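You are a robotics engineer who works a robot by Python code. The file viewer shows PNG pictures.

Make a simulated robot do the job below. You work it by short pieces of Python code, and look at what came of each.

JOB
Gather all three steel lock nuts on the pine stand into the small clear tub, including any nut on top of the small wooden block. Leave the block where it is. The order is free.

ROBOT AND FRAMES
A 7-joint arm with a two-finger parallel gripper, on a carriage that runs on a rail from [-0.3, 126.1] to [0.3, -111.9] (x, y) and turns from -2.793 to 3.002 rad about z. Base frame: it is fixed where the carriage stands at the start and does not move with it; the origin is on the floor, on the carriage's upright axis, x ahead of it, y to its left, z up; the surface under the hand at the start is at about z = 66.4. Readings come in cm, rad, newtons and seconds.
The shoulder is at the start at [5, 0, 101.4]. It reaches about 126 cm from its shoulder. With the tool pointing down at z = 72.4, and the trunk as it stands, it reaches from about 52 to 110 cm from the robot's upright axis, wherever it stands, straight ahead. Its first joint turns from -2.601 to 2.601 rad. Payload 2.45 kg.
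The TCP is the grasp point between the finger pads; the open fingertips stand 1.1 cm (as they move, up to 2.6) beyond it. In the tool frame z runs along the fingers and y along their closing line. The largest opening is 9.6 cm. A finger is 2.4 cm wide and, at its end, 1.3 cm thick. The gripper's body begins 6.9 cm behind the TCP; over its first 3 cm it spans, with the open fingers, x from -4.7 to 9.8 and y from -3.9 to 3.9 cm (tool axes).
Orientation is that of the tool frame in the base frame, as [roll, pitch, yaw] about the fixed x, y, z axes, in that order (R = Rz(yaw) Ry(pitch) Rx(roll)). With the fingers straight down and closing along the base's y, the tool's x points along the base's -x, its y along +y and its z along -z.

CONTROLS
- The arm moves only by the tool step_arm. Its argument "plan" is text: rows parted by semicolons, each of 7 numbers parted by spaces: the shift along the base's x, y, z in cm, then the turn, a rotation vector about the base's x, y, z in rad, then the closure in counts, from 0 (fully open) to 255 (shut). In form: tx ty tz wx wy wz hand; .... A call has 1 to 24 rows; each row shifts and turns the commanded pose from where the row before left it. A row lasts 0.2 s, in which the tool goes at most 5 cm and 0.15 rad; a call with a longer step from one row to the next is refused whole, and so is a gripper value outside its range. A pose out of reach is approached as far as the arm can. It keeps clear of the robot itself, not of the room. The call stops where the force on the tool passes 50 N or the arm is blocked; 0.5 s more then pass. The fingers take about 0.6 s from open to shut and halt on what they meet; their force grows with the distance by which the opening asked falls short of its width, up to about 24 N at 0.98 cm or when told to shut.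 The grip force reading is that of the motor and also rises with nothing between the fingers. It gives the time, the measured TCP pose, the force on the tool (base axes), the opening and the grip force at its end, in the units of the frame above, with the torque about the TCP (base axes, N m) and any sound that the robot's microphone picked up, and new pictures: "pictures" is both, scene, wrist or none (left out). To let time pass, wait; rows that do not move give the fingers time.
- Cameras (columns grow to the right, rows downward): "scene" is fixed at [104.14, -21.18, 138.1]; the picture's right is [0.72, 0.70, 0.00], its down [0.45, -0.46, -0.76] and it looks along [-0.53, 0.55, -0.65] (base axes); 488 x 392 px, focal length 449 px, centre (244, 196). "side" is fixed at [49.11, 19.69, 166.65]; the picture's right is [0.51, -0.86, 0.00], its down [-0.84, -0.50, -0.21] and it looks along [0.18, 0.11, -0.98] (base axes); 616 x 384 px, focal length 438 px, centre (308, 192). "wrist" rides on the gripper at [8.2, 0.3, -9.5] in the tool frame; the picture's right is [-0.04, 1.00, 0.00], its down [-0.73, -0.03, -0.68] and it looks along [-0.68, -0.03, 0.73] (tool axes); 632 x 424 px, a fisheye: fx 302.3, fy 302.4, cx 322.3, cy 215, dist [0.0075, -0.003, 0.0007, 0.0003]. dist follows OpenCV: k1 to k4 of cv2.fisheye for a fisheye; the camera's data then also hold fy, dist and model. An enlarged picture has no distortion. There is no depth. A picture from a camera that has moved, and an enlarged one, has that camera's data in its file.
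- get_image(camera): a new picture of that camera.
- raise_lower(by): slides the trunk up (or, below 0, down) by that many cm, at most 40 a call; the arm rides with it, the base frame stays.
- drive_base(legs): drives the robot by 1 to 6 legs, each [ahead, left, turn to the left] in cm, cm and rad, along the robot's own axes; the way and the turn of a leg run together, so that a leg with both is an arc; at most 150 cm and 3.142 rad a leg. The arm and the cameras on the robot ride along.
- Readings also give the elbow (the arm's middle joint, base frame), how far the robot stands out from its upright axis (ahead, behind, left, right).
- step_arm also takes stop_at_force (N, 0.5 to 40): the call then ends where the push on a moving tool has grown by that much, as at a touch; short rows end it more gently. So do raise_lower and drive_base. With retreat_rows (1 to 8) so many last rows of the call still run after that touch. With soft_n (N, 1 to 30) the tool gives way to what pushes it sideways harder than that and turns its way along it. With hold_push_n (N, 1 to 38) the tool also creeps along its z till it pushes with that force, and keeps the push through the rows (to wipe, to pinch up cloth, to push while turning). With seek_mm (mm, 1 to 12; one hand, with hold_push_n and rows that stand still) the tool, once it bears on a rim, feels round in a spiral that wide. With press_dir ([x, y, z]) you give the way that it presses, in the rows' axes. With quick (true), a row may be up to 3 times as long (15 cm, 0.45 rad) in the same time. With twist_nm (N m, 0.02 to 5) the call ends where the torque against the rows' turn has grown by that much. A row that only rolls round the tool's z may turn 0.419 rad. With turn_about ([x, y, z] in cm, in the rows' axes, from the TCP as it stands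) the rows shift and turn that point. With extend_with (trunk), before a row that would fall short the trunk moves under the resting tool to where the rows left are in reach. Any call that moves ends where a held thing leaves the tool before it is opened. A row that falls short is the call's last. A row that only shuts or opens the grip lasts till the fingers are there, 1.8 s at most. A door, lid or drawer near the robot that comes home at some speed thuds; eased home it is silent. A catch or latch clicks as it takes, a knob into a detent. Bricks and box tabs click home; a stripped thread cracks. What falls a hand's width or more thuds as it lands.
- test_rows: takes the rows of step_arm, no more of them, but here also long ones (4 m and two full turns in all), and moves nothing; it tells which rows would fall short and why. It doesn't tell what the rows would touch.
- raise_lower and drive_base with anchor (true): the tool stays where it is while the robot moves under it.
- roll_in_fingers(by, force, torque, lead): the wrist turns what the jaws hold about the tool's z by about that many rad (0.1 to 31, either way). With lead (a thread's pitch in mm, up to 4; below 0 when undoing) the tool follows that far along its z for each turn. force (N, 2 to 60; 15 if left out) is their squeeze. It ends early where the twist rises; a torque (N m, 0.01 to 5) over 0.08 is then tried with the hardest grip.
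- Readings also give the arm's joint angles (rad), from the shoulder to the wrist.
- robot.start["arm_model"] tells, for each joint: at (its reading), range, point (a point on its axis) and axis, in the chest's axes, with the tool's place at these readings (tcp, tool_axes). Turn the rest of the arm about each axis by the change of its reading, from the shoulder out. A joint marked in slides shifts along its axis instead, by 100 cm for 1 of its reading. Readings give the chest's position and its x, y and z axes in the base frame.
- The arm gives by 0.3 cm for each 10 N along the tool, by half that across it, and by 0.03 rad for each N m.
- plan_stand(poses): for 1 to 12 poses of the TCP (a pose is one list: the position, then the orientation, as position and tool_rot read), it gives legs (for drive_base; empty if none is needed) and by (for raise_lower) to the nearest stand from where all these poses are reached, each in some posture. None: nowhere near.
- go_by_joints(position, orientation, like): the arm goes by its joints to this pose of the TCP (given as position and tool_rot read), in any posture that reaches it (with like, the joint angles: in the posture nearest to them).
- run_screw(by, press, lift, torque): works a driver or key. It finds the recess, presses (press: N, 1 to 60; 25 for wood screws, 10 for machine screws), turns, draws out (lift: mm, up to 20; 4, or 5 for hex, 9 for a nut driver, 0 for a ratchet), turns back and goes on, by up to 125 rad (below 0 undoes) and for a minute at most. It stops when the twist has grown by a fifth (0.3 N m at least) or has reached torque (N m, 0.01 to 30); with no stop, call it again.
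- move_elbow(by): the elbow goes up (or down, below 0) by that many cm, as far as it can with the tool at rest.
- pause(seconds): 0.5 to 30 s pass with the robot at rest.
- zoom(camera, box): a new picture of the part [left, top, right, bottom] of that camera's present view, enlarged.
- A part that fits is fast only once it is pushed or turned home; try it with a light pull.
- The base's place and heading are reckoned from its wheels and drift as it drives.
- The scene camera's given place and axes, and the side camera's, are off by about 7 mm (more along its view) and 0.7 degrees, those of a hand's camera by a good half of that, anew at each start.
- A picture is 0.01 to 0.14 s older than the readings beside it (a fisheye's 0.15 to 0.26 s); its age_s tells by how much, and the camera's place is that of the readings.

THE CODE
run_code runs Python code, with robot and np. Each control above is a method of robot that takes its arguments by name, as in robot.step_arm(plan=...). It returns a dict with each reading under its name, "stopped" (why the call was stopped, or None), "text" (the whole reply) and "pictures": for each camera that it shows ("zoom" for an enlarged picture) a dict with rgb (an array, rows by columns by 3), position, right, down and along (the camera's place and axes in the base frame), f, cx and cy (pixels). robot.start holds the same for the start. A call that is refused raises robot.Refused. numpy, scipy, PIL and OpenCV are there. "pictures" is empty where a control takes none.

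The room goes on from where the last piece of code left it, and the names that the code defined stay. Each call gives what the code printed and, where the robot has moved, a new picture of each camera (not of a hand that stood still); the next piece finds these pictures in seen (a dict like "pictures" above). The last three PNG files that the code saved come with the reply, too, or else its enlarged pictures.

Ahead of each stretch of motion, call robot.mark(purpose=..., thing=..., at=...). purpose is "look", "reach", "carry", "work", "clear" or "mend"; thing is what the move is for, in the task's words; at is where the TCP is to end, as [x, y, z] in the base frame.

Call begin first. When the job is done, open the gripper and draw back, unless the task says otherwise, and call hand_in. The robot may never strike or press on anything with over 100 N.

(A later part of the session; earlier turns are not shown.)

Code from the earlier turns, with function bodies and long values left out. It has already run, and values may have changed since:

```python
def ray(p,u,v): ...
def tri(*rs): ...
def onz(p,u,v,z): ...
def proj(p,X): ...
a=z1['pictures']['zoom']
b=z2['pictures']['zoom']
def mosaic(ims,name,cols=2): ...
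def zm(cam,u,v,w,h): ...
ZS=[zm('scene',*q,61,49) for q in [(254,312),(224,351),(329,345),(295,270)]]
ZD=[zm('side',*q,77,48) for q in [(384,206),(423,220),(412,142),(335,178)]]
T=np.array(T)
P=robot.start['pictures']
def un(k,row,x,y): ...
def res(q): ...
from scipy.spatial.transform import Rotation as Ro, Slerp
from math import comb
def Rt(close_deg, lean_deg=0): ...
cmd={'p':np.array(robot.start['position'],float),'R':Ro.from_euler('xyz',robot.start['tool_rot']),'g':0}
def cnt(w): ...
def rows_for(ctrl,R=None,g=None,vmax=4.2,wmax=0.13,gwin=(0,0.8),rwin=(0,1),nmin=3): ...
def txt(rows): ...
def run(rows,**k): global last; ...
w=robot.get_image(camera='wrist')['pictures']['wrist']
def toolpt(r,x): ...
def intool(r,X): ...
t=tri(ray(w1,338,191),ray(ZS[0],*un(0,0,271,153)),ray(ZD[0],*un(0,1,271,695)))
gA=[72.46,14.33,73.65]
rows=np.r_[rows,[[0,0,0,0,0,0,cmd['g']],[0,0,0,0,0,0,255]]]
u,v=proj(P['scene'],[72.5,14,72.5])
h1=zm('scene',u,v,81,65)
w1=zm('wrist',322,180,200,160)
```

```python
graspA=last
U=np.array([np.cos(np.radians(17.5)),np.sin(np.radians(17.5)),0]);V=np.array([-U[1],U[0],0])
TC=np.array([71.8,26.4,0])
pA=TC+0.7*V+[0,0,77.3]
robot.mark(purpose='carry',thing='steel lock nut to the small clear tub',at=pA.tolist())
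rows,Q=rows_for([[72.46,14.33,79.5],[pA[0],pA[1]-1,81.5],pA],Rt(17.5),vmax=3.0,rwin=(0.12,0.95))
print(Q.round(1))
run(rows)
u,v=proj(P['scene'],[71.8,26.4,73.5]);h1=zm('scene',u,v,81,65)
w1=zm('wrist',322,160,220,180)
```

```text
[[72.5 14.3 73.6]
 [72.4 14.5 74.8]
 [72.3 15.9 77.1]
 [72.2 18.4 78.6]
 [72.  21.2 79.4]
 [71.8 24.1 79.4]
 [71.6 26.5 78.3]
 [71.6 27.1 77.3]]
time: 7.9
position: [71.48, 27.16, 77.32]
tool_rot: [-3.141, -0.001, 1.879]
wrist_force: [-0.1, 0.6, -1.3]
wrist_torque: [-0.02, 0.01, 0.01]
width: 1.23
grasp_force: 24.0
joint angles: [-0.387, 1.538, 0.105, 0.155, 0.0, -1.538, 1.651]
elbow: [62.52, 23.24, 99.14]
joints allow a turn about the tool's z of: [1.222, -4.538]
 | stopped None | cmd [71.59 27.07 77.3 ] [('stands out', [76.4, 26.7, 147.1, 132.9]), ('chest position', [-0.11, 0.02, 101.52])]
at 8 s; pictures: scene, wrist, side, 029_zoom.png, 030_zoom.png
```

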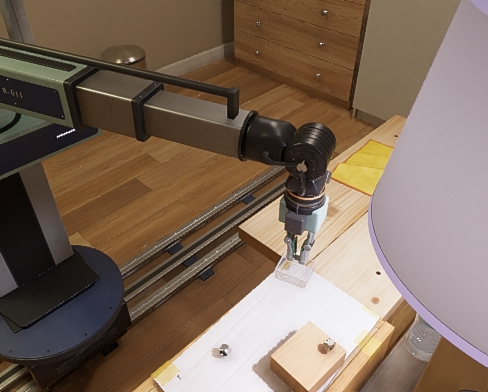

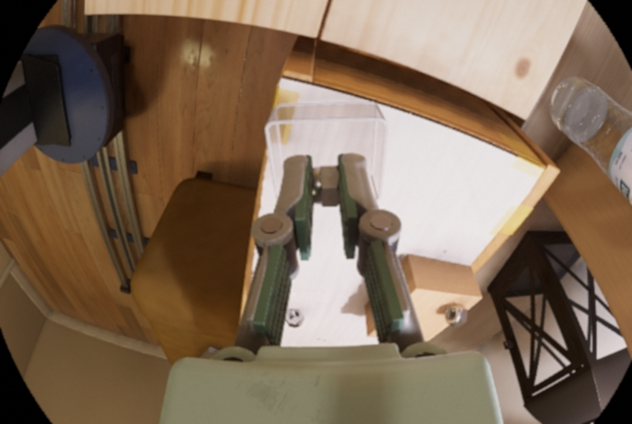

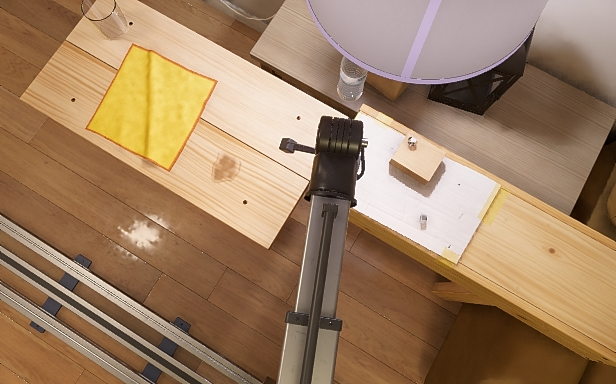

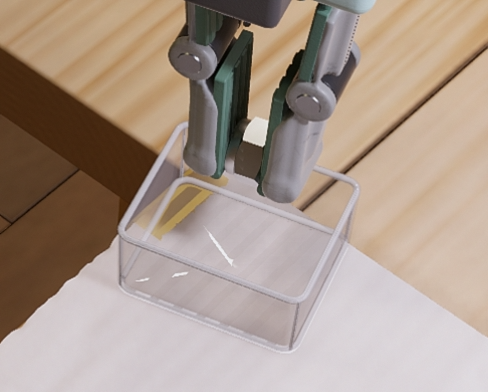

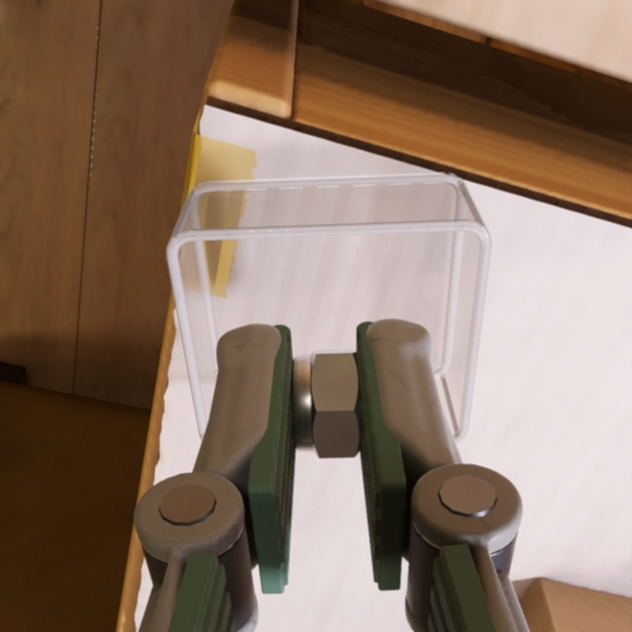

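```python
for n,q in dict(L1=(172,260),L2=(200,420),R1=(487,250),R2=(464,420),F1=(200,234),F2=(460,224)).items():
    print(n,[intool(last,onz(w1,*q,z)) for z in (72.9,73.1,73.3)])
for a_,b_ in (((484,229),(357,183)),((459,438),(298,300))):
    t=tri(ray(w1,*a_),ray(h1,*b_));print(t,intool(last,t[0]))
print('finger outer',[intool(last,onz(w1,*q,77.32-2.3)) for q in ((216,350),(432,342))])
w=robot.get_image(camera='wrist')['pictures']['wrist']
print('B',tri(ray(w,294,317),ray(a,106,288),ray(b,393,279)))
```

```text
L1 [array([ 1.41, -2.69,  4.42]), array([ 1.51, -2.64,  4.22]), array([ 1.61, -2.59,  4.02])]
L2 [array([-2.57, -2.71,  4.42]), array([-2.41, -2.66,  4.22]), array([-2.25, -2.62,  4.02])]
R1 [array([1.37, 3.43, 4.42]), array([1.47, 3.39, 4.22]), array([1.57, 3.35, 4.02])]
R2 [array([-2.82,  3.37,  4.42]), array([-2.66,  3.32,  4.22]), array([-2.5 ,  3.28,  4.02])]
F1 [array([ 1.92, -2.06,  4.42]), array([ 2.01, -2.02,  4.22]), array([ 2.1 , -1.99,  4.02])]
F2 [array([1.92, 2.87, 4.42]), array([2.01, 2.84, 4.22]), array([2.1 , 2.79, 4.02])]
(array([73.92, 29.82, 72.98]), [0.18, 0.18]) [1.79 3.13 4.34]
(array([75.48, 24.85, 72.88]), [0.2, 0.2]) [-3.42  3.11  4.43]
finger outer [array([ 0.69, -1.71,  2.3 ]), array([0.7 , 2.18, 2.3 ])]
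B (array([74.18,  5.27, 70.99]), [0.22, 0.22, 0.21])
at 8 s; pictures: none, as the robot has not moved
```

```python
dA=np.array(last['position'])+0.2*V+0.12*U;dA[2]=74.05
robot.mark(purpose='carry',thing='steel lock nut into the small clear tub',at=dA.tolist())
rows,Q=rows_for([[dA[0],dA[1],76.3],dA],vmax=1.2)
run(rows,stop_at_force=4)
if not last['stopped']:
    robot.mark(purpose='clear',thing='steel lock nut in the small clear tub',at=dA.tolist())
    run(np.array([[0,0,0,0,0,0,207]]))
h1=zm('scene',u,v,81,65)
w1=zm('wrist',322,180,220,180)
```

```text
time: 9.6
position: [71.58, 27.44, 74.01]
tool_rot: [-3.139, 0.001, 1.879]
wrist_force: [0.3, -0.8, 0.2]
wrist_torque: [0.0, 0.03, 0.03]
width: 1.23
grasp_force: 23.8
joint angles: [-0.391, 1.492, 0.106, 0.157, 0.0, -1.492, 1.653]
elbow: [62.23, 24.02, 96.71]
joints allow a turn about the tool's z of: [1.222, -4.538]
 | stopped None | cmd [71.53 27.39 74.05] [('stands out', [76.4, 26.7, 147.1, 132.9]), ('chest position', [-0.11, 0.02, 101.52])]
time: 10.1
position: [71.58, 27.44, 74.0]
tool_rot: [-3.139, 0.001, 1.87]
wrist_force: [-0.9, 0.4, 1.2]
mean force: [-0.01, -0.06, 0.01]
wrist_torque: [-0.02, 0.0, -0.03]
width: 1.77
grasp_force: 0.1
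joint angles: [-0.391, 1.492, 0.106, 0.157, 0.0, -1.492, 1.663]
elbow: [62.23, 24.02, 96.71]
joints allow a turn about the tool's z of: [1.222, -4.538]
 | stopped None | cmd [71.53 27.39 74.05] [('stands out', [76.4, 26.7, 147.1, 132.9]), ('chest position', [-0.11, 0.02, 101.52])]
at 10 s; pictures: scene, wrist, side, 035_zoom.png, 036_zoom.png
```

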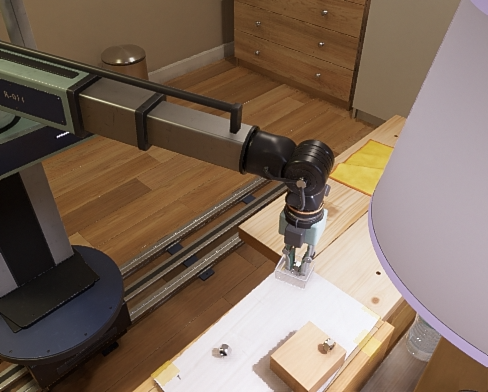

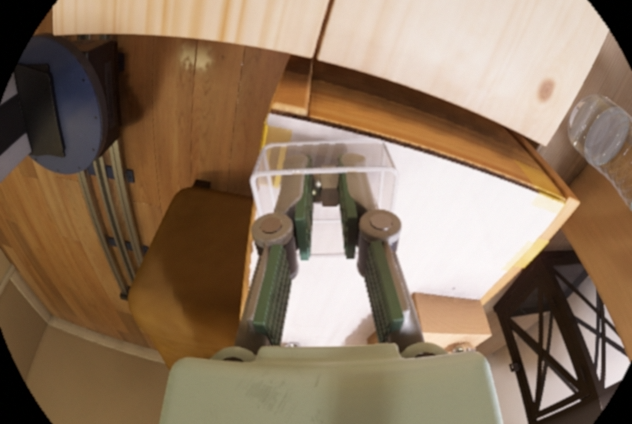

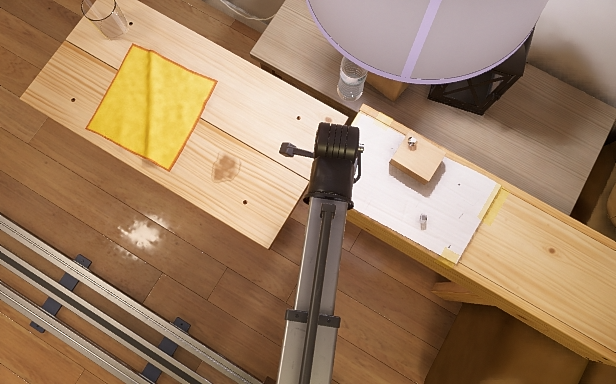

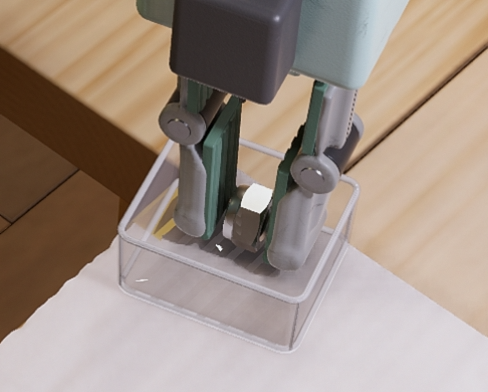

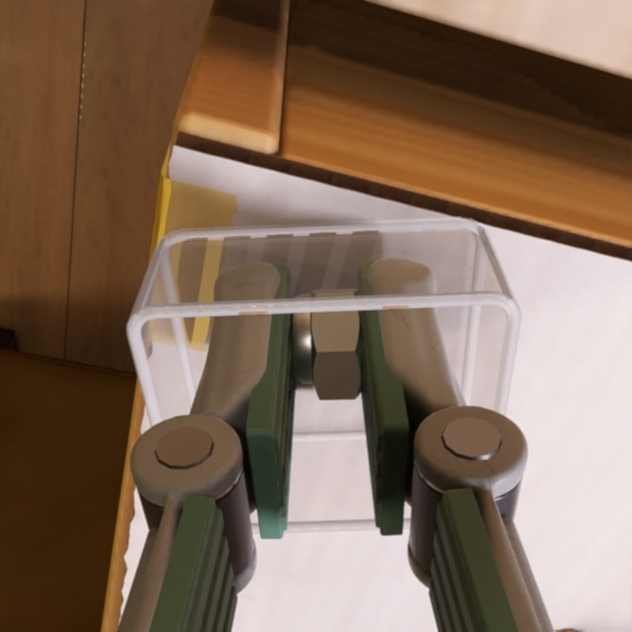

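```python
def rows_path(segs,R=None,g=None,vmax=3.5,wmax=0.14,gwin=(0,0.8),rwin=(0,1),nmin=3):
    # several bezier pieces, run as one flowing move
    p=cmd['p'];Bs=[]
    for ctrl in segs:
        C=np.array([p]+[np.array(c,float) for c in ctrl]);m=len(C)-1;t=np.linspace(0,1,200)
        Bs.append(sum(comb(m,i)*(t**i*(1-t)**(m-i))[:,None]*C[i] for i in range(m+1)));p=C[-1]
    B=np.vstack(Bs);S=np.r_[0,np.cumsum(np.linalg.norm(np.diff(B,axis=0),axis=1))];S/=S[-1]
    R=cmd['R'] if R is None else R; g=cmd['g'] if g is None else g
    rv=(R*cmd['R'].inv()).as_rotvec()
    for n in range(nmin,25):
        x=(np.arange(n)+.5)/n;v=np.sin(np.pi/2*np.minimum(1,np.minimum(x,1-x)/0.2));s=np.r_[0,np.cumsum(v)]/v.sum()
        Q=np.stack([np.interp(s,S,B[:,k]) for k in range(3)],1)
        a=np.clip((s-rwin[0])/(rwin[1]-rwin[0]),0,1)
        dP=np.diff(Q,axis=0);dW=np.diff(a)[:,None]*rv
        if np.linalg.norm(dP,axis=1).max()<=vmax and np.linalg.norm(dW,axis=1).max()<=wmax: break
    G=cmd['g']+(g-cmd['g'])*np.clip((s[1:]-gwin[0])/(gwin[1]-gwin[0]),0,1)
    return np.c_[dP,dW,G.round()],Q
hB=np.array([74.15,5.45,77.5]);p0=cmd['p'].copy()
rows,Q=rows_path([[[p0[0],p0[1],76.6]],[[p0[0],p0[1],81],[hB[0],hB[1]+1,82],hB]],Rt(113),cnt(3.6),rwin=(0.12,0.98),gwin=(0.25,0.7))
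print(np.c_[Q[1:],rows[:,5:]].round(2));t=robot.test_rows(plan=txt(rows))['text'];print(t)
if 'every row' in t:
    robot.mark(purpose='reach',thing='second steel lock nut on the stand',at=hB.tolist())
    run(rows)
    u,v=proj(P['scene'],[74.2,5.3,73.5]);h1=zm('scene',u,v,81,65)
    w1=zm('wrist',322,170,200,160)
    t1=zm('scene',295,270,61,49)
```

```text
[[7.153e+01 2.739e+01 7.447e+01 0.000e+00 2.070e+02]
 [7.153e+01 2.739e+01 7.565e+01 0.000e+00 2.070e+02]
 [7.156e+01 2.720e+01 7.730e+01 0.000e+00 2.070e+02]
 [7.173e+01 2.584e+01 7.850e+01 1.300e-01 2.070e+02]
 [7.194e+01 2.416e+01 7.921e+01 1.300e-01 2.060e+02]
 [7.215e+01 2.239e+01 7.969e+01 1.300e-01 1.990e+02]
 [7.238e+01 2.059e+01 8.002e+01 1.300e-01 1.910e+02]
 [7.260e+01 1.878e+01 8.025e+01 1.300e-01 1.840e+02]
 [7.282e+01 1.695e+01 8.038e+01 1.300e-01 1.770e+02]
 [7.305e+01 1.512e+01 8.043e+01 1.300e-01 1.690e+02]
 [7.327e+01 1.329e+01 8.038e+01 1.300e-01 1.620e+02]
 [7.349e+01 1.147e+01 8.023e+01 1.300e-01 1.590e+02]
 [7.370e+01 9.660e+00 7.995e+01 1.300e-01 1.590e+02]
 [7.390e+01 7.890e+00 7.948e+01 1.300e-01 1.590e+02]
 [7.407e+01 6.390e+00 7.875e+01 1.200e-01 1.590e+02]
 [7.414e+01 5.600e+00 7.789e+01 8.000e-02 1.590e+02]
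 [7.415e+01 5.450e+00 7.750e+01 0.000e+00 1.590e+02]]
every row is in reach
time: 14.1
position: [74.12, 5.36, 77.41]
tool_rot: [-3.141, 0.003, -2.74]
wrist_force: [0.6, -0.1, 0.6]
wrist_torque: [0.0, -0.02, 0.03]
width: 3.46
grasp_force: 0.0
joint angles: [-0.079, 1.538, 0.093, 0.14, 0.002, -1.534, -0.323]
elbow: [63.95, 4.63, 99.48]
joints allow a turn about the tool's z of: [3.316, -2.618]
 | stopped None | cmd [74.15  5.45 77.5 ] [('stands out', [79.0, 26.7, 147.1, 132.9]), ('chest position', [-0.11, 0.02, 101.52])]
at 14 s; pictures: scene, wrist, side, 040_zoom.png, 041_zoom.png, 042_zoom.png
```

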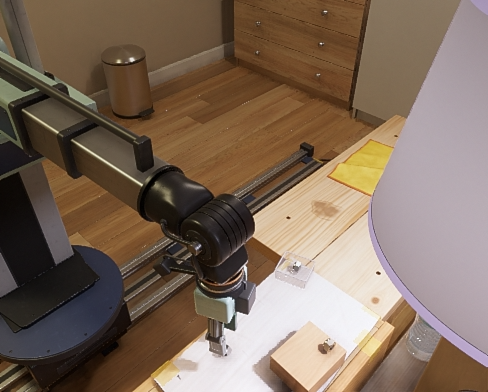

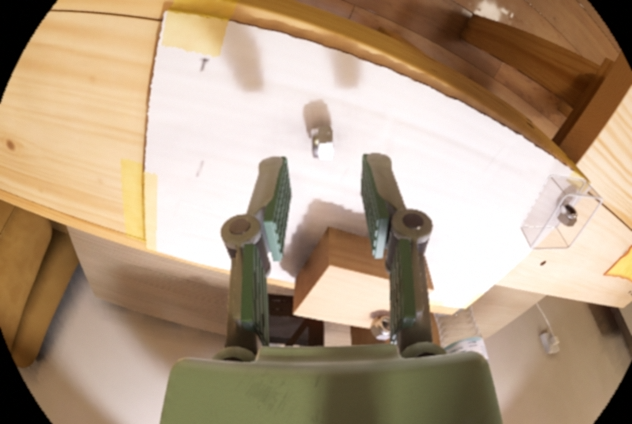

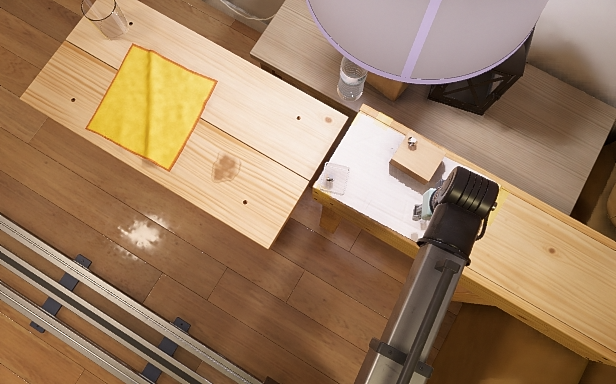

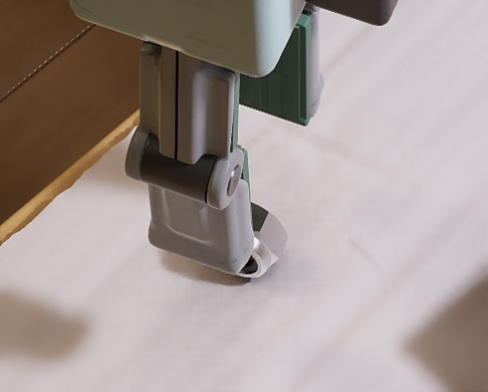

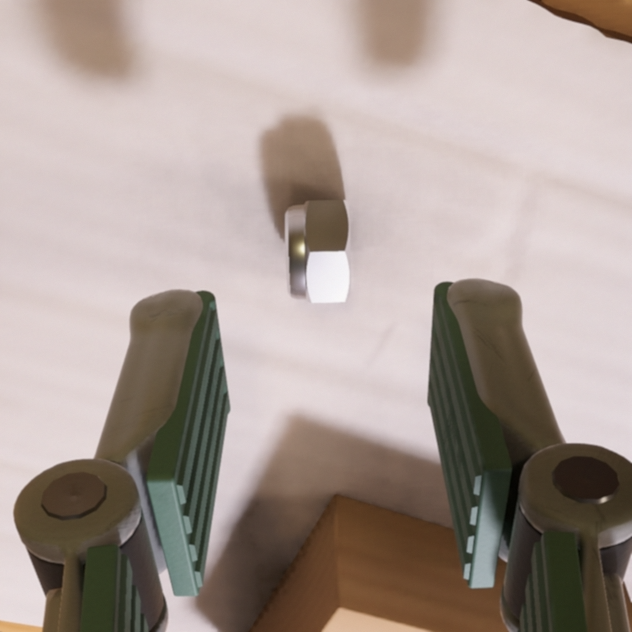

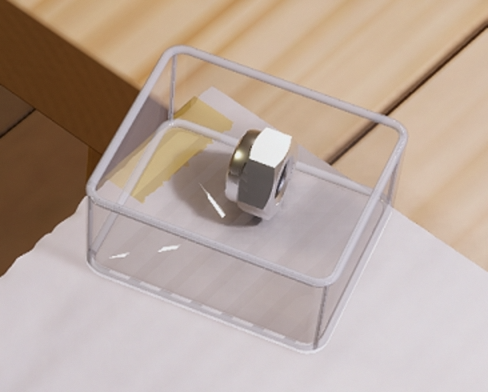

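```python
top=intool(last,onz(w1,328,277,72.38));mid=intool(last,onz(w1,318,251,72.1));print(top,mid)
off=np.array([top[0]+0.25,mid[1]-0.15,0]);print(off)
assert np.abs(off).max()<0.7
gB=toolpt(last,off);gB[2]=73.9;print(gB)
robot.mark(purpose='reach',thing='second steel lock nut on the stand',at=gB.tolist())
rows,Q=rows_for([[gB[0],gB[1],76],gB],vmax=1.6)
rows=np.r_[rows,[[0,0,0,0,0,0,cmd['g']],[0,0,0,0,0,0,255]]]
run(rows)
h1=zm('scene',u,v,81,65)
w1=zm('wrist',322,180,200,160)
t2=zm('side',335,178,77,48)
```

```text
[-0.37  0.43  5.03] [0.04 0.26 5.31]
[-0.12  0.11  0.  ]
[74.18745512  5.50815438 73.9       ]
time: 15.9
position: [74.23, 5.57, 73.97]
tool_rot: [-3.141, 0.004, -2.741]
wrist_force: [-0.5, -0.4, 0.0]
mean force: [-0.1, -0.1, -0.04]
wrist_torque: [0.0, -0.01, 0.0]
width: 1.24
grasp_force: 24.0
joint angles: [-0.08, 1.487, 0.094, 0.141, 0.002, -1.484, -0.321]
elbow: [64.26, 4.78, 96.5]
joints allow a turn about the tool's z of: [3.316, -2.618]
 | stopped None | cmd [74.19  5.51 73.9 ] [('stands out', [79.1, 26.7, 147.1, 132.9]), ('chest position', [-0.11, 0.02, 101.52])]
at 16 s; pictures: scene, wrist, side, 045_zoom.png, 046_zoom.png, 047_zoom.png
```

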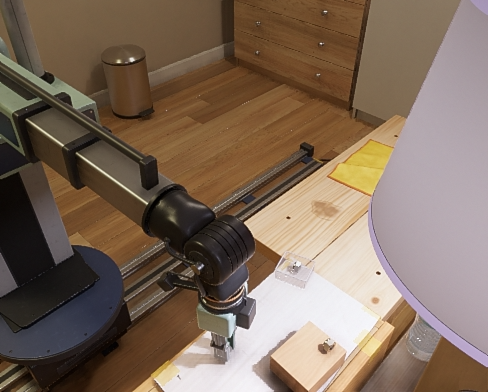

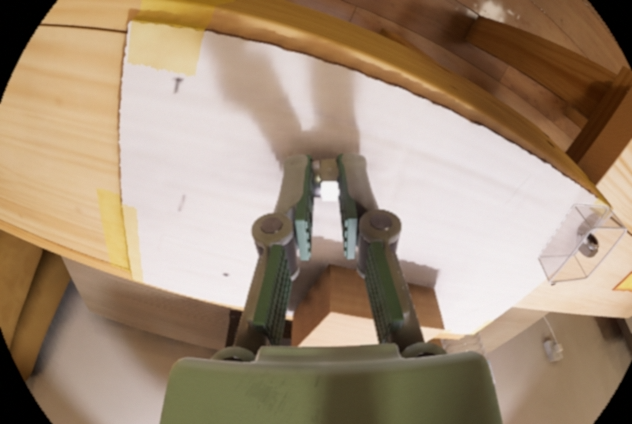

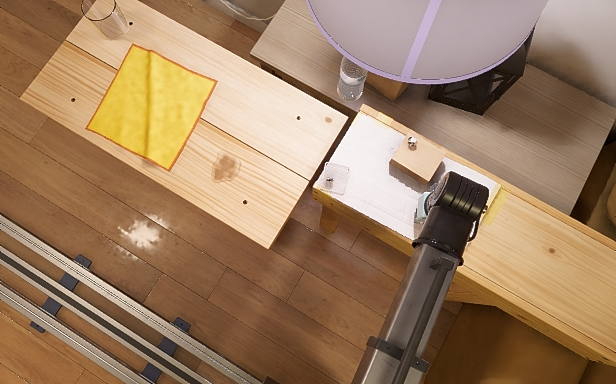

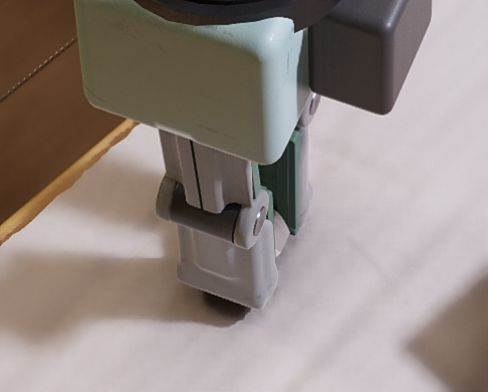

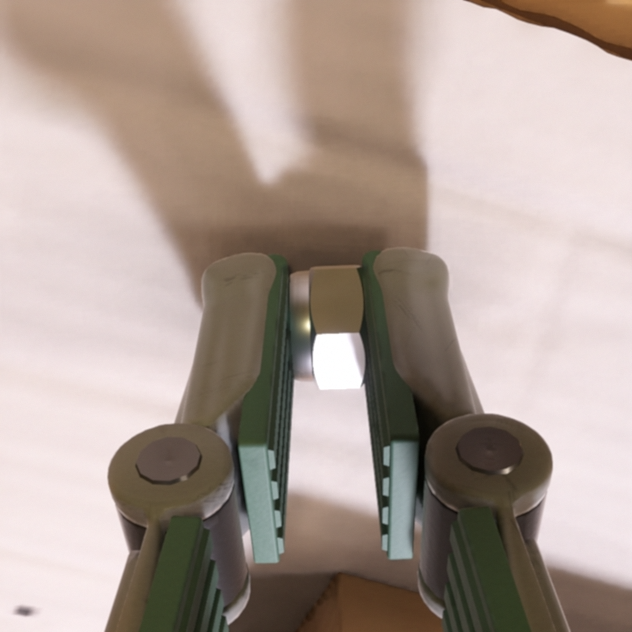

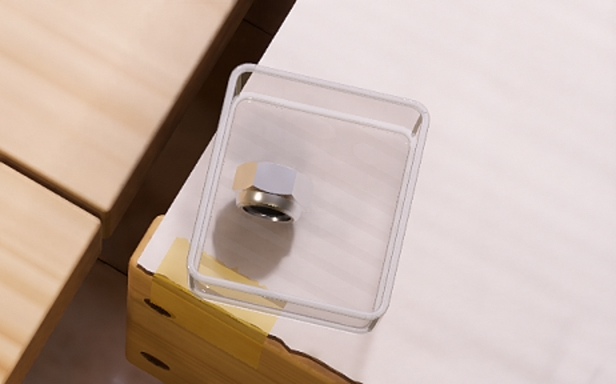

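```python
graspB=last
wz=zm('wrist',322,180,220,180)
z0=last['position'][2]
for dz in (0.7,0.9,1.1,1.3):
    print(dz,[intool(last,onz(wz,*q,z0-dz))[:2] for q in ((330,303),(330,526),(132,332),(515,320))])
for dz in (3.1,3.3,3.5):
    print(dz,[intool(last,onz(wz,*q,z0-dz))[:2] for q in ((330,228),(330,436),(163,250),(479,240))])
for dz in (2.0,2.3,2.6):
    print('pad',dz,[intool(last,onz(wz,*q,z0-dz))[:2] for q in ((289,267),(359,265))])
tA=tri(ray(t1,272,147),ray(t2,275,178));print(tA,(tA[0]-T.mean(0))@U,(tA[0]-T.mean(0))@V)
for q in ((212,170),(405,215),(335,85),(290,302)):
    X=onz(t2,*q,73.1)-T.mean(0);print(round(X@U,2),round(X@V,2))
```

```text
0.7 [array([1.47, 0.34]), array([-3.93,  0.17]), array([ 1.06, -2.84]), array([1.02, 3.24])]
0.9 [array([1.34, 0.34]), array([-4.18,  0.16]), array([ 0.91, -2.91]), array([0.88, 3.3 ])]
1.1 [array([1.2 , 0.33]), array([-4.42,  0.16]), array([ 0.76, -2.97]), array([0.74, 3.35])]
1.3 [array([1.06, 0.33]), array([-4.66,  0.15]), array([ 0.62, -3.04]), array([0.59, 3.41])]
3.1 [array([1.43, 0.36]), array([-3.72,  0.2 ]), array([ 1.12, -2.68]), array([1.08, 3.04])]
3.3 [array([1.33, 0.36]), array([-3.92,  0.21]), array([ 1.01, -2.73]), array([0.96, 3.08])]
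3.5 [array([1.21, 0.37]), array([-4.11,  0.2 ]), array([ 0.89, -2.78]), array([0.84, 3.12])]
pad 2.0 [array([ 1.34, -0.35]), array([1.33, 0.83])]
pad 2.3 [array([ 1.15, -0.36]), array([1.15, 0.85])]
pad 2.6 [array([ 0.97, -0.39]), array([0.96, 0.86])]
(array([71.81, 27.26, 72.74]), [0.06, 0.06]) 0.253771716465612 0.9711365331003158
0.04 2.74
0.02 -2.71
3.18 -0.05
-3.09 -0.17
at 16 s; pictures: 049_zoom.png
```

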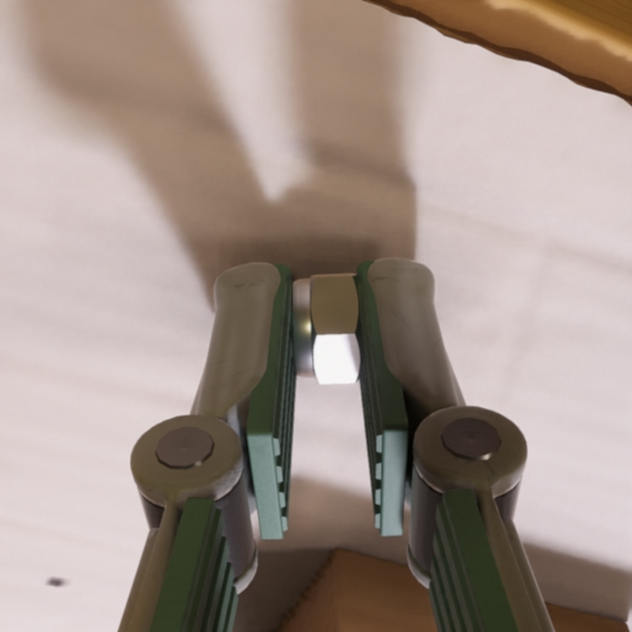

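```python
TC=np.array([71.87,26.35,0])
pB=TC-1.25*U-1.25*V+[0,0,76.15]
robot.mark(purpose='carry',thing='second steel lock nut into the small clear tub',at=pB.tolist())
p0=cmd['p'].copy()
rows,Q=rows_path([[[p0[0],p0[1],80],[pB[0],pB[1],81.5],pB+[0,0,1.2]],[pB]],Rt(107.5),vmax=3.0,rwin=(0.15,0.85))
print(Q.round(1))
run(rows)
u,v=proj(P['scene'],[71.8,26.4,73.5]);h1=zm('scene',u,v,81,65)
w1=zm('wrist',335,180,220,180)
```

```text
[[74.2  5.5 73.9]
 [74.2  5.7 74.9]
 [73.9  7.3 76.9]
 [73.5  9.8 78.2]
 [73.1 12.4 79. ]
 [72.6 15.1 79.5]
 [72.2 17.8 79.7]
 [71.7 20.6 79.6]
 [71.3 23.2 79. ]
 [71.1 24.8 77.2]
 [71.1 24.8 76.2]]
time: 17.6
position: [72.08, 18.41, 79.72]
tool_rot: [-3.14, -0.001, -2.806]
wrist_force: [-0.2, 0.3, 0.6]
wrist_torque: [0.0, 0.0, -0.02]
width: 0.0
grasp_force: 19.4
joint angles: [-0.271, 1.569, 0.096, 0.14, -0.003, -1.569, -0.065]
elbow: [62.08, 15.85, 101.41]
joints allow a turn about the tool's z of: [2.967, -2.793]
 | stopped stopped in row 7: the held thing left the tool; the commanded pose is now the measured one | cmd [72.08 18.41 79.72] [('stands out', [77.0, 26.7, 147.1, 132.9]), ('chest position', [-0.11, 0.02, 101.52])]
at 18 s; pictures: scene, wrist, side, 051_zoom.png, 052_zoom.png
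```

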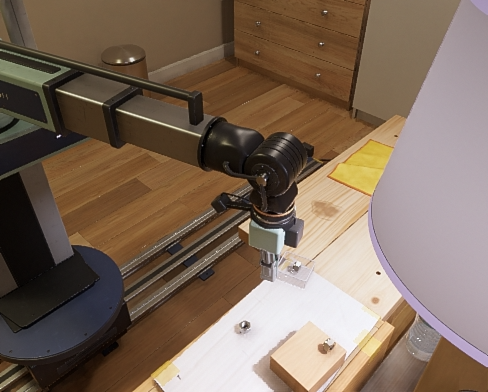

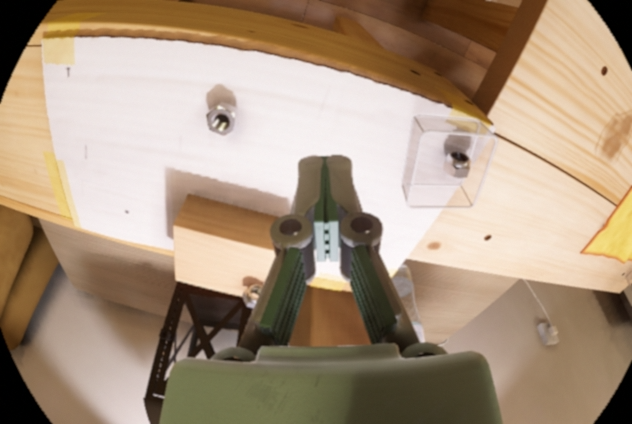

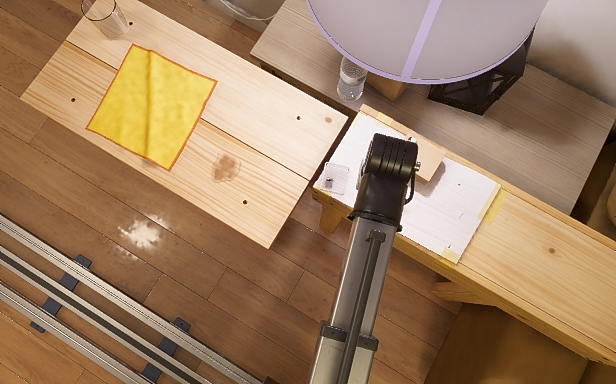

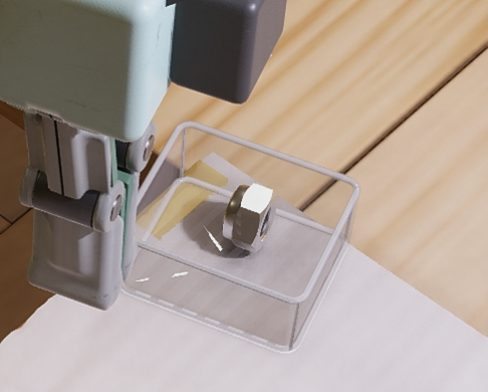

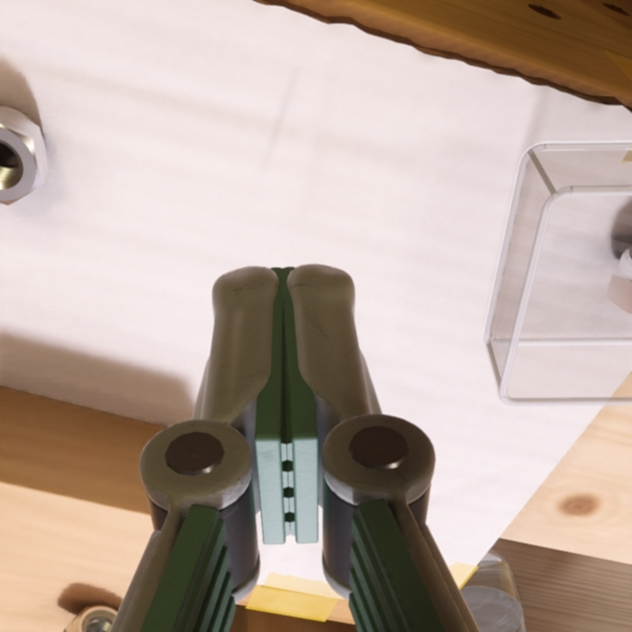

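```python
s1=zm('scene',243,327,61,49)
w1=zm('wrist',221,118,70,60)
print(onz(s1,244,196,71.4),onz(w1,316,316,71.4),tri(ray(s1,244,196),ray(w1,316,316)))
w2=zm('wrist',326,200,110,130)
```

```text
[73.23 10.48 71.4 ] [73.4  11.89 71.4 ] (array([73.3 , 11.28, 70.84]), [0.62, 0.62])
at 18 s; pictures: 054_zoom.png, 055_zoom.png, 056_zoom.png
```

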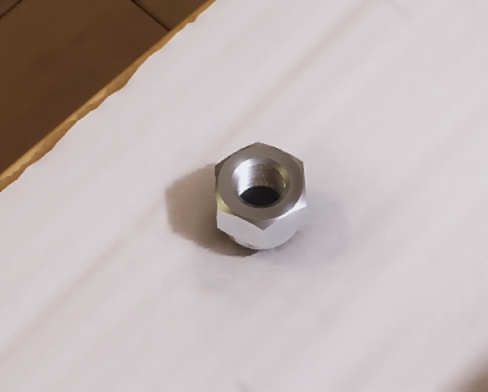

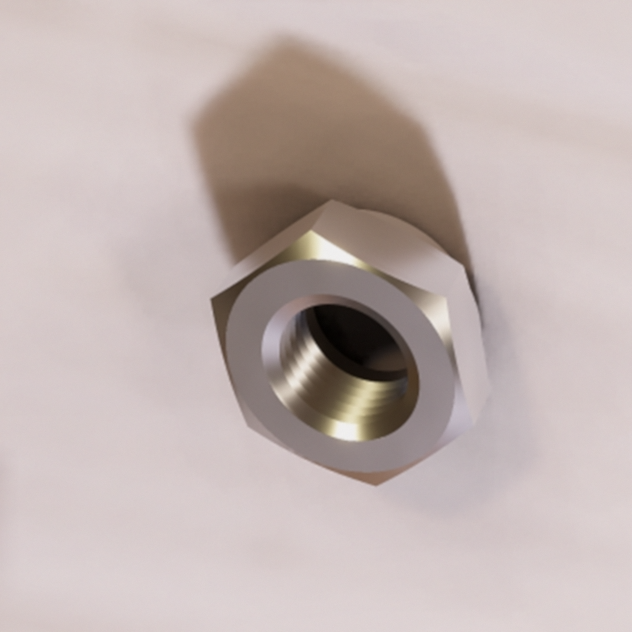

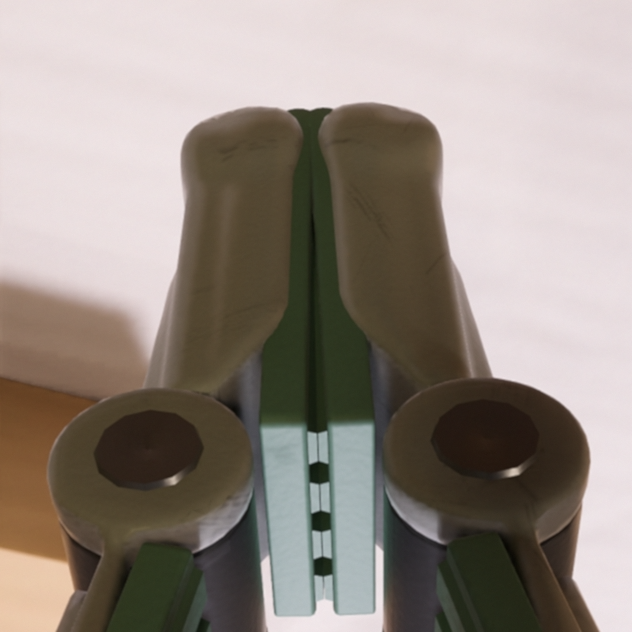

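```python
t=tri(ray(s1,260,182),ray(w1,340,366));print(t)
for Z,pts in ((s1,[(259,142),(304,161),(306,204),(263,227),(217,207),(215,164)]),(w1,[(312,231),(446,298),(477,423),(377,485),(247,425),(211,298)])):
    Q=np.array([onz(Z,*p,71.6) for p in pts]);c0=Q.mean(0);D=Q-c0
    print(c0.round(2),np.linalg.norm(D,axis=1).round(2),(np.degrees(np.arctan2(D[:,1],D[:,0]))%60).round(0))
print([intool(last,onz(w1,340,366,z)) for z in (71.5,71.7,71.9)])
```

```text
(array([73.48, 11.59, 71.24]), [0.62, 0.62])
[73.37 10.84 71.6 ] [1.04 1.1  1.09 1.06 1.09 1.1 ] [16. 16. 17. 17. 16. 17.]
[73.63 12.2  71.6 ] [1.1  1.11 1.12 1.11 1.13 1.12] [17. 17. 18. 17. 16. 17.]
[array([ 0.49, -6.46,  8.23]), array([ 0.58, -6.38,  8.03]), array([ 0.67, -6.3 ,  7.83])]
at 18 s; pictures: none, as the robot has not moved
```

```python
def still(n): return np.array([[0,0,0,0,0,0,rows[-1,6]]]*n)
hB=np.array([73.37,11.1,76.6]);p0=cmd['p'].copy()
robot.mark(purpose='mend',thing='second steel lock nut, slipped onto the stand',at=hB.tolist())
rows,Q=rows_for([[hB[0],hB[1]+0.3,79.7],hB],Rt(107),cnt(4.0),vmax=2.5,gwin=(0,0.6))
run(np.r_[rows,still(1)])
u,v=proj(P['scene'],[73.4,11,73]);h1=zm('scene',u,v,81,65)
w1=zm('wrist',322,170,200,160)
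```

```text
time: 19.1
position: [73.27, 11.09, 76.58]
tool_rot: [-3.141, 0.002, -2.839]
wrist_force: [-1.0, -0.2, -0.4]
wrist_torque: [0.01, 0.01, -0.02]
width: 4.02
grasp_force: 0.0
joint angles: [-0.161, 1.525, 0.094, 0.138, 0.0, -1.524, -0.14]
elbow: [63.37, 9.39, 98.77]
joints allow a turn about the tool's z of: [3.142, -2.793]
 | stopped None | cmd [73.37 11.1  76.6 ] [('stands out', [78.2, 26.7, 147.1, 132.9]), ('chest position', [-0.11, 0.02, 101.52])]
at 19 s; pictures: scene, wrist, side, 058_zoom.png, 059_zoom.png
```

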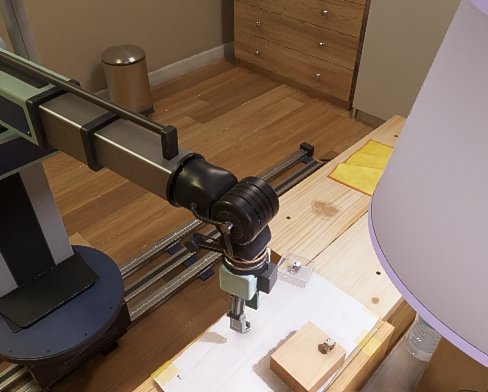

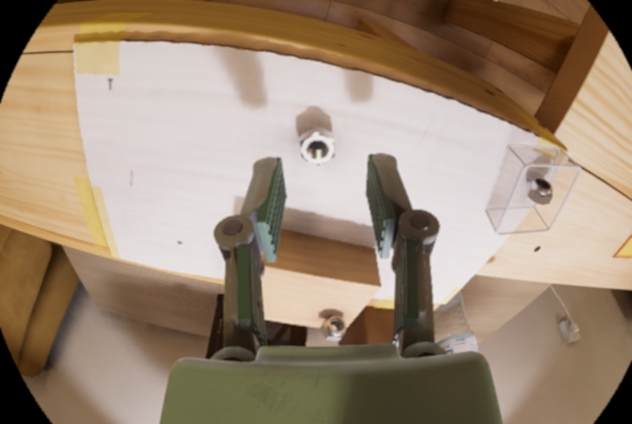

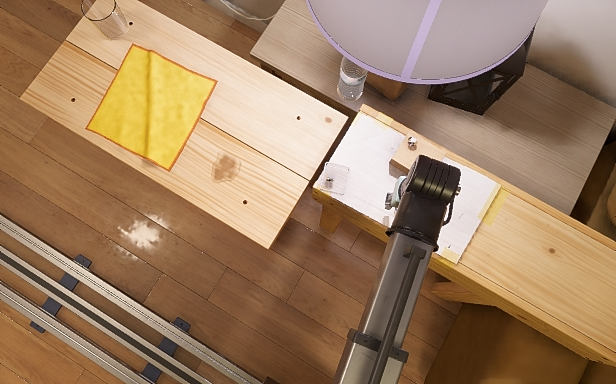

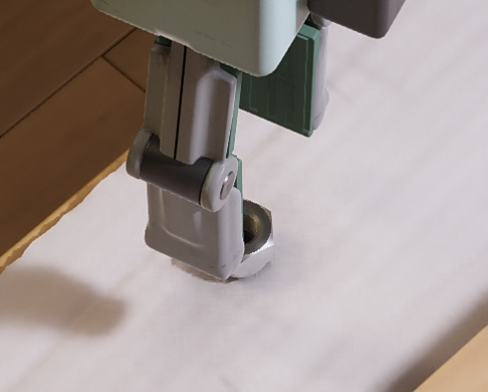

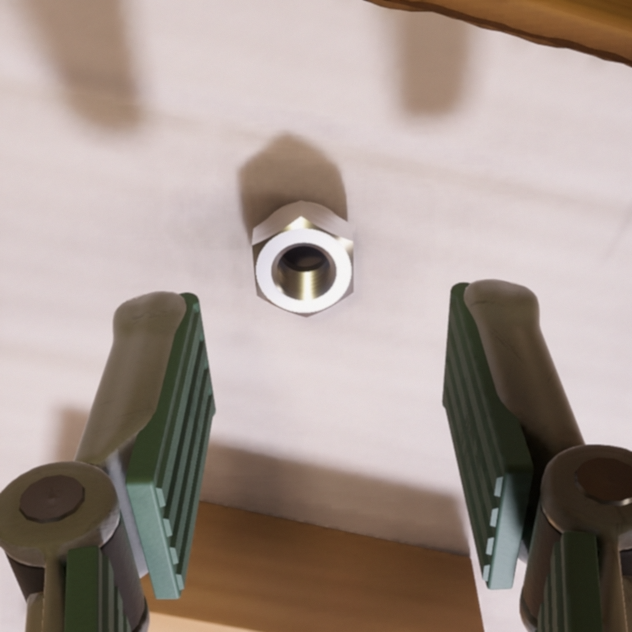

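```python
t=tri(ray(s1,260,182),ray(w1,304,271));print(t,intool(last,t[0]))
m=intool(last,onz(w1,304,271,71.8));print(m)
off=np.array([m[0]+0.2,m[1]-0.22,0]);assert np.abs(off).max()<0.7
gB=toolpt(last,off);gB[2]=73.2;print(gB)
robot.mark(purpose='mend',thing='second steel lock nut, gripped anew',at=gB.tolist())
rows,Q=rows_for([[gB[0],gB[1],75.5],gB],vmax=1.2)
run(rows,stop_at_force=4)
if not last['stopped']:
    run(np.array([[0,0,0,0,0,0,255]]*2))
h1=zm('scene',u,v,81,65)
w1=zm('wrist',322,180,200,160)
```

```text
(array([73.47, 10.82, 71.88]), [0.08, 0.08]) [-0.1  -0.31  4.7 ]
[-0.2  -0.25  4.78]
[73.4100576  10.64135338 73.2       ]
time: 21.4
position: [73.35, 10.71, 73.32]
tool_rot: [-3.141, 0.002, -2.839]
wrist_force: [0.1, -0.1, -0.2]
wrist_torque: [0.02, 0.02, 0.0]
width: 4.02
grasp_force: 0.1
joint angles: [-0.155, 1.478, 0.096, 0.138, 0.0, -1.477, -0.145]
elbow: [63.54, 9.36, 95.72]
joints allow a turn about the tool's z of: [3.142, -2.793]
 | stopped stopped in row 4: the force on the tool changed by as much as was asked; the commanded pose now lies on the row's line, as far along as the tool got | cmd [73.35 10.71 73.32] [('stands out', [78.3, 26.7, 147.1, 132.9]), ('chest position', [-0.11, 0.02, 101.52])]
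at 21 s; pictures: scene, wrist, side, 062_zoom.png, 063_zoom.png
```

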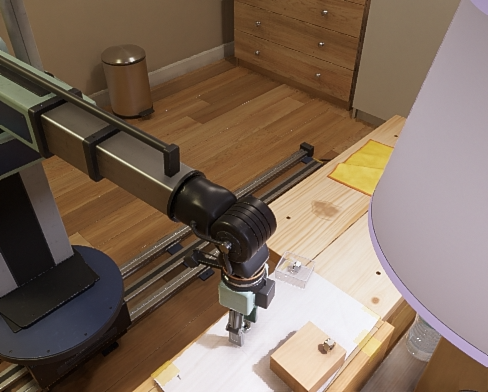

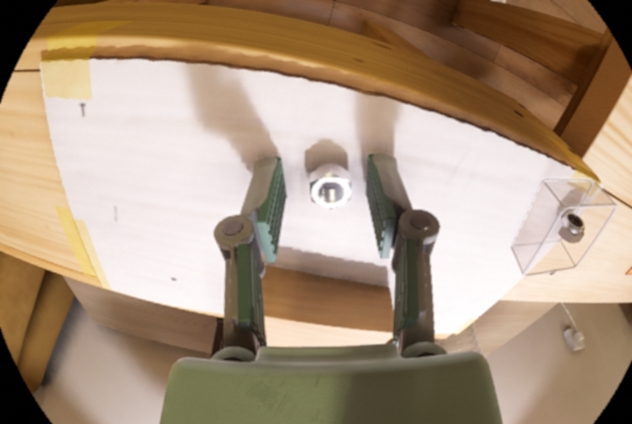

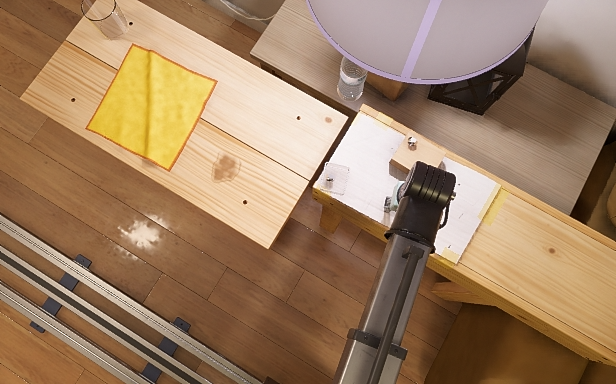

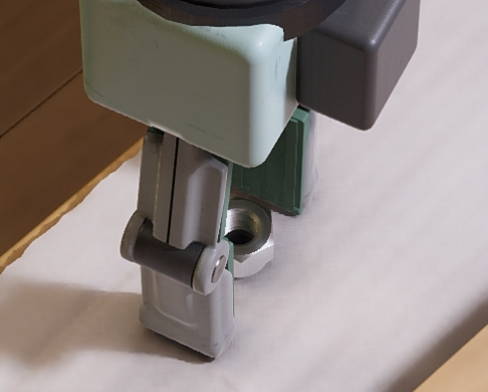

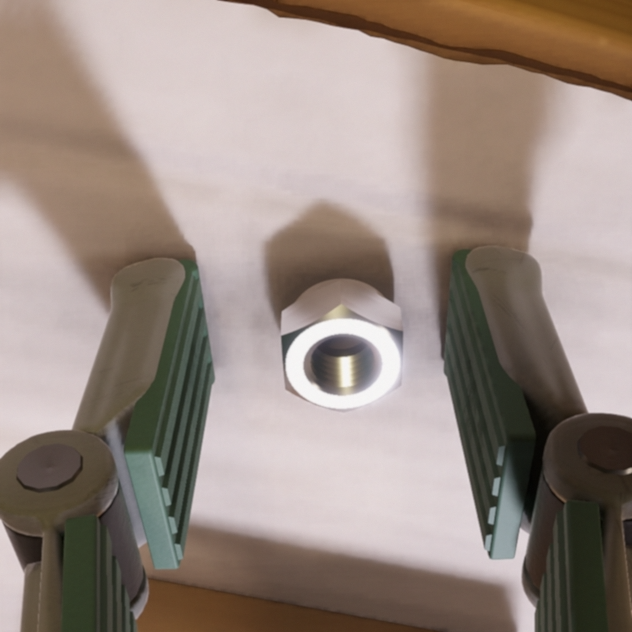

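```python
d=0.15*V
run(np.array([[d[0],d[1],0.15,0,0,0,185],[0,0,0,0,0,0,255],[0,0,0,0,0,0,255]]))
h1=zm('scene',u,v,81,65)
w1=zm('wrist',322,180,200,160)
```

```text
time: 22.4
position: [73.22, 10.75, 73.38]
tool_rot: [-3.141, 0.002, -2.839]
wrist_force: [0.5, -0.1, -0.9]
mean force: [-0.47, 0.04, 0.07]
wrist_torque: [0.02, 0.0, -0.01]
width: 1.92
grasp_force: 24.2
joint angles: [-0.157, 1.48, 0.096, 0.138, 0.0, -1.478, -0.143]
elbow: [63.47, 9.59, 95.84]
joints allow a turn about the tool's z of: [3.142, -2.793]
 | stopped None | cmd [73.3  10.85 73.47] [('stands out', [78.2, 26.7, 147.1, 132.9]), ('chest position', [-0.11, 0.02, 101.52])]
at 22 s; pictures: scene, wrist, side, 066_zoom.png, 067_zoom.png
```

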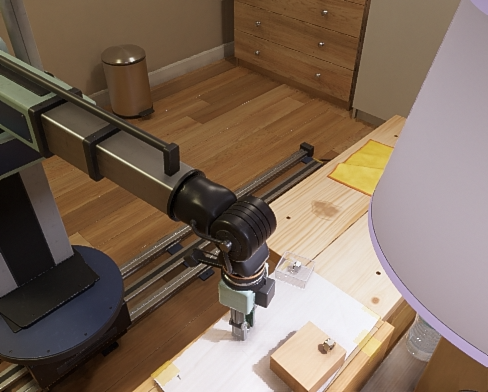

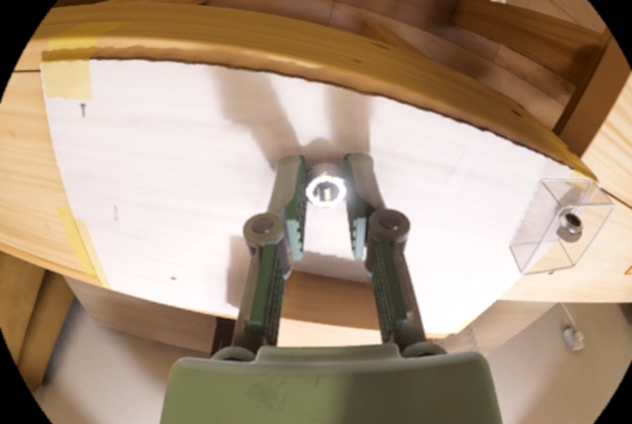

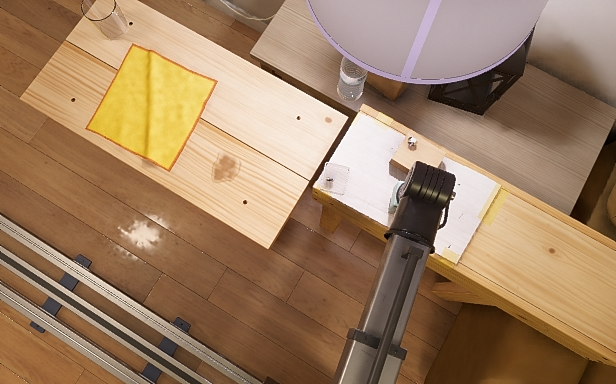

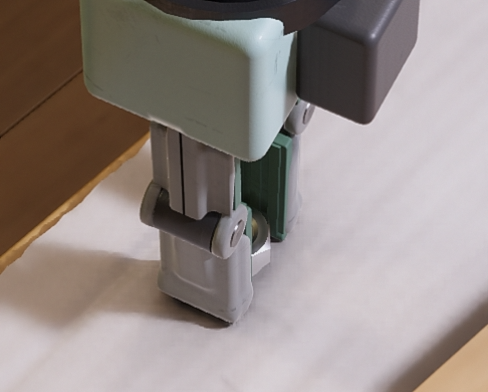

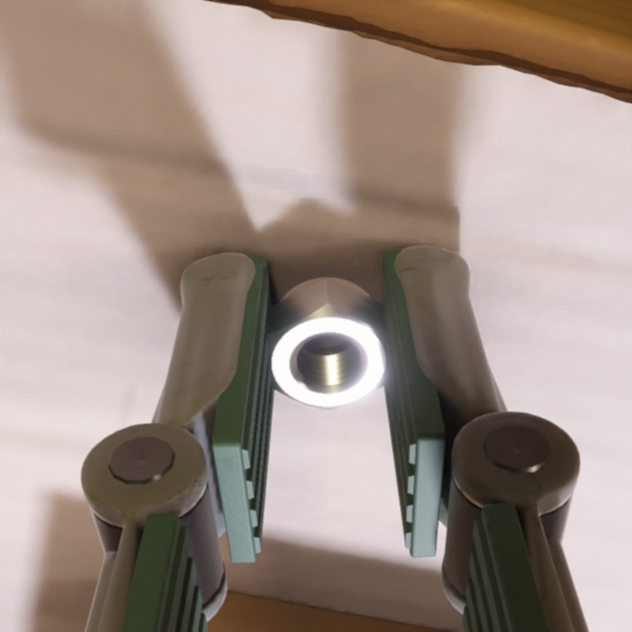

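```python
m=intool(last,onz(w1,328,362,71.95));print(m)
pB=TC-1.3*U-1.15*V+(m[0]+0.2)*U+[0,0,76.4]
robot.mark(purpose='carry',thing='second steel lock nut into the small clear tub',at=pB.tolist())
p0=cmd['p'].copy()
rows,Q=rows_for([[p0[0],p0[1],78],[pB[0],pB[1]-0.5,79.8],pB],Rt(107.5),vmax=2.2)
print(Q.round(1))
run(np.r_[rows,still(1)])
u,v=proj(P['scene'],[71.8,26.4,73.5]);h1=zm('scene',u,v,81,65)
w1=zm('wrist',335,180,220,180)
```

```text
[-0.39  0.28  1.43]
[[73.3 10.9 73.5]
 [73.3 10.9 74. ]
 [73.1 11.7 75.4]
 [72.8 13.4 76.5]
 [72.5 15.3 77.3]
 [72.1 17.3 77.8]
 [71.7 19.3 78.1]
 [71.4 21.3 78.1]
 [71.  23.3 77.8]
 [70.8 24.6 76.9]
 [70.8 24.8 76.4]]
time: 24.9
position: [70.76, 24.69, 76.28]
tool_rot: [-3.141, 0.0, -2.839]
wrist_force: [-1.1, 0.8, 0.9]
wrist_torque: [0.0, -0.02, -0.02]
width: 1.92
grasp_force: 24.0
joint angles: [-0.36, 1.522, 0.101, 0.141, 0.0, -1.522, 0.059]
elbow: [61.47, 21.23, 98.47]
joints allow a turn about the tool's z of: [2.793, -2.967]
 | stopped None | cmd [70.79 24.81 76.4 ] [('stands out', [75.7, 26.7, 147.1, 132.9]), ('chest position', [-0.11, 0.02, 101.52])]
at 25 s; pictures: scene, wrist, side, 070_zoom.png, 071_zoom.png
```

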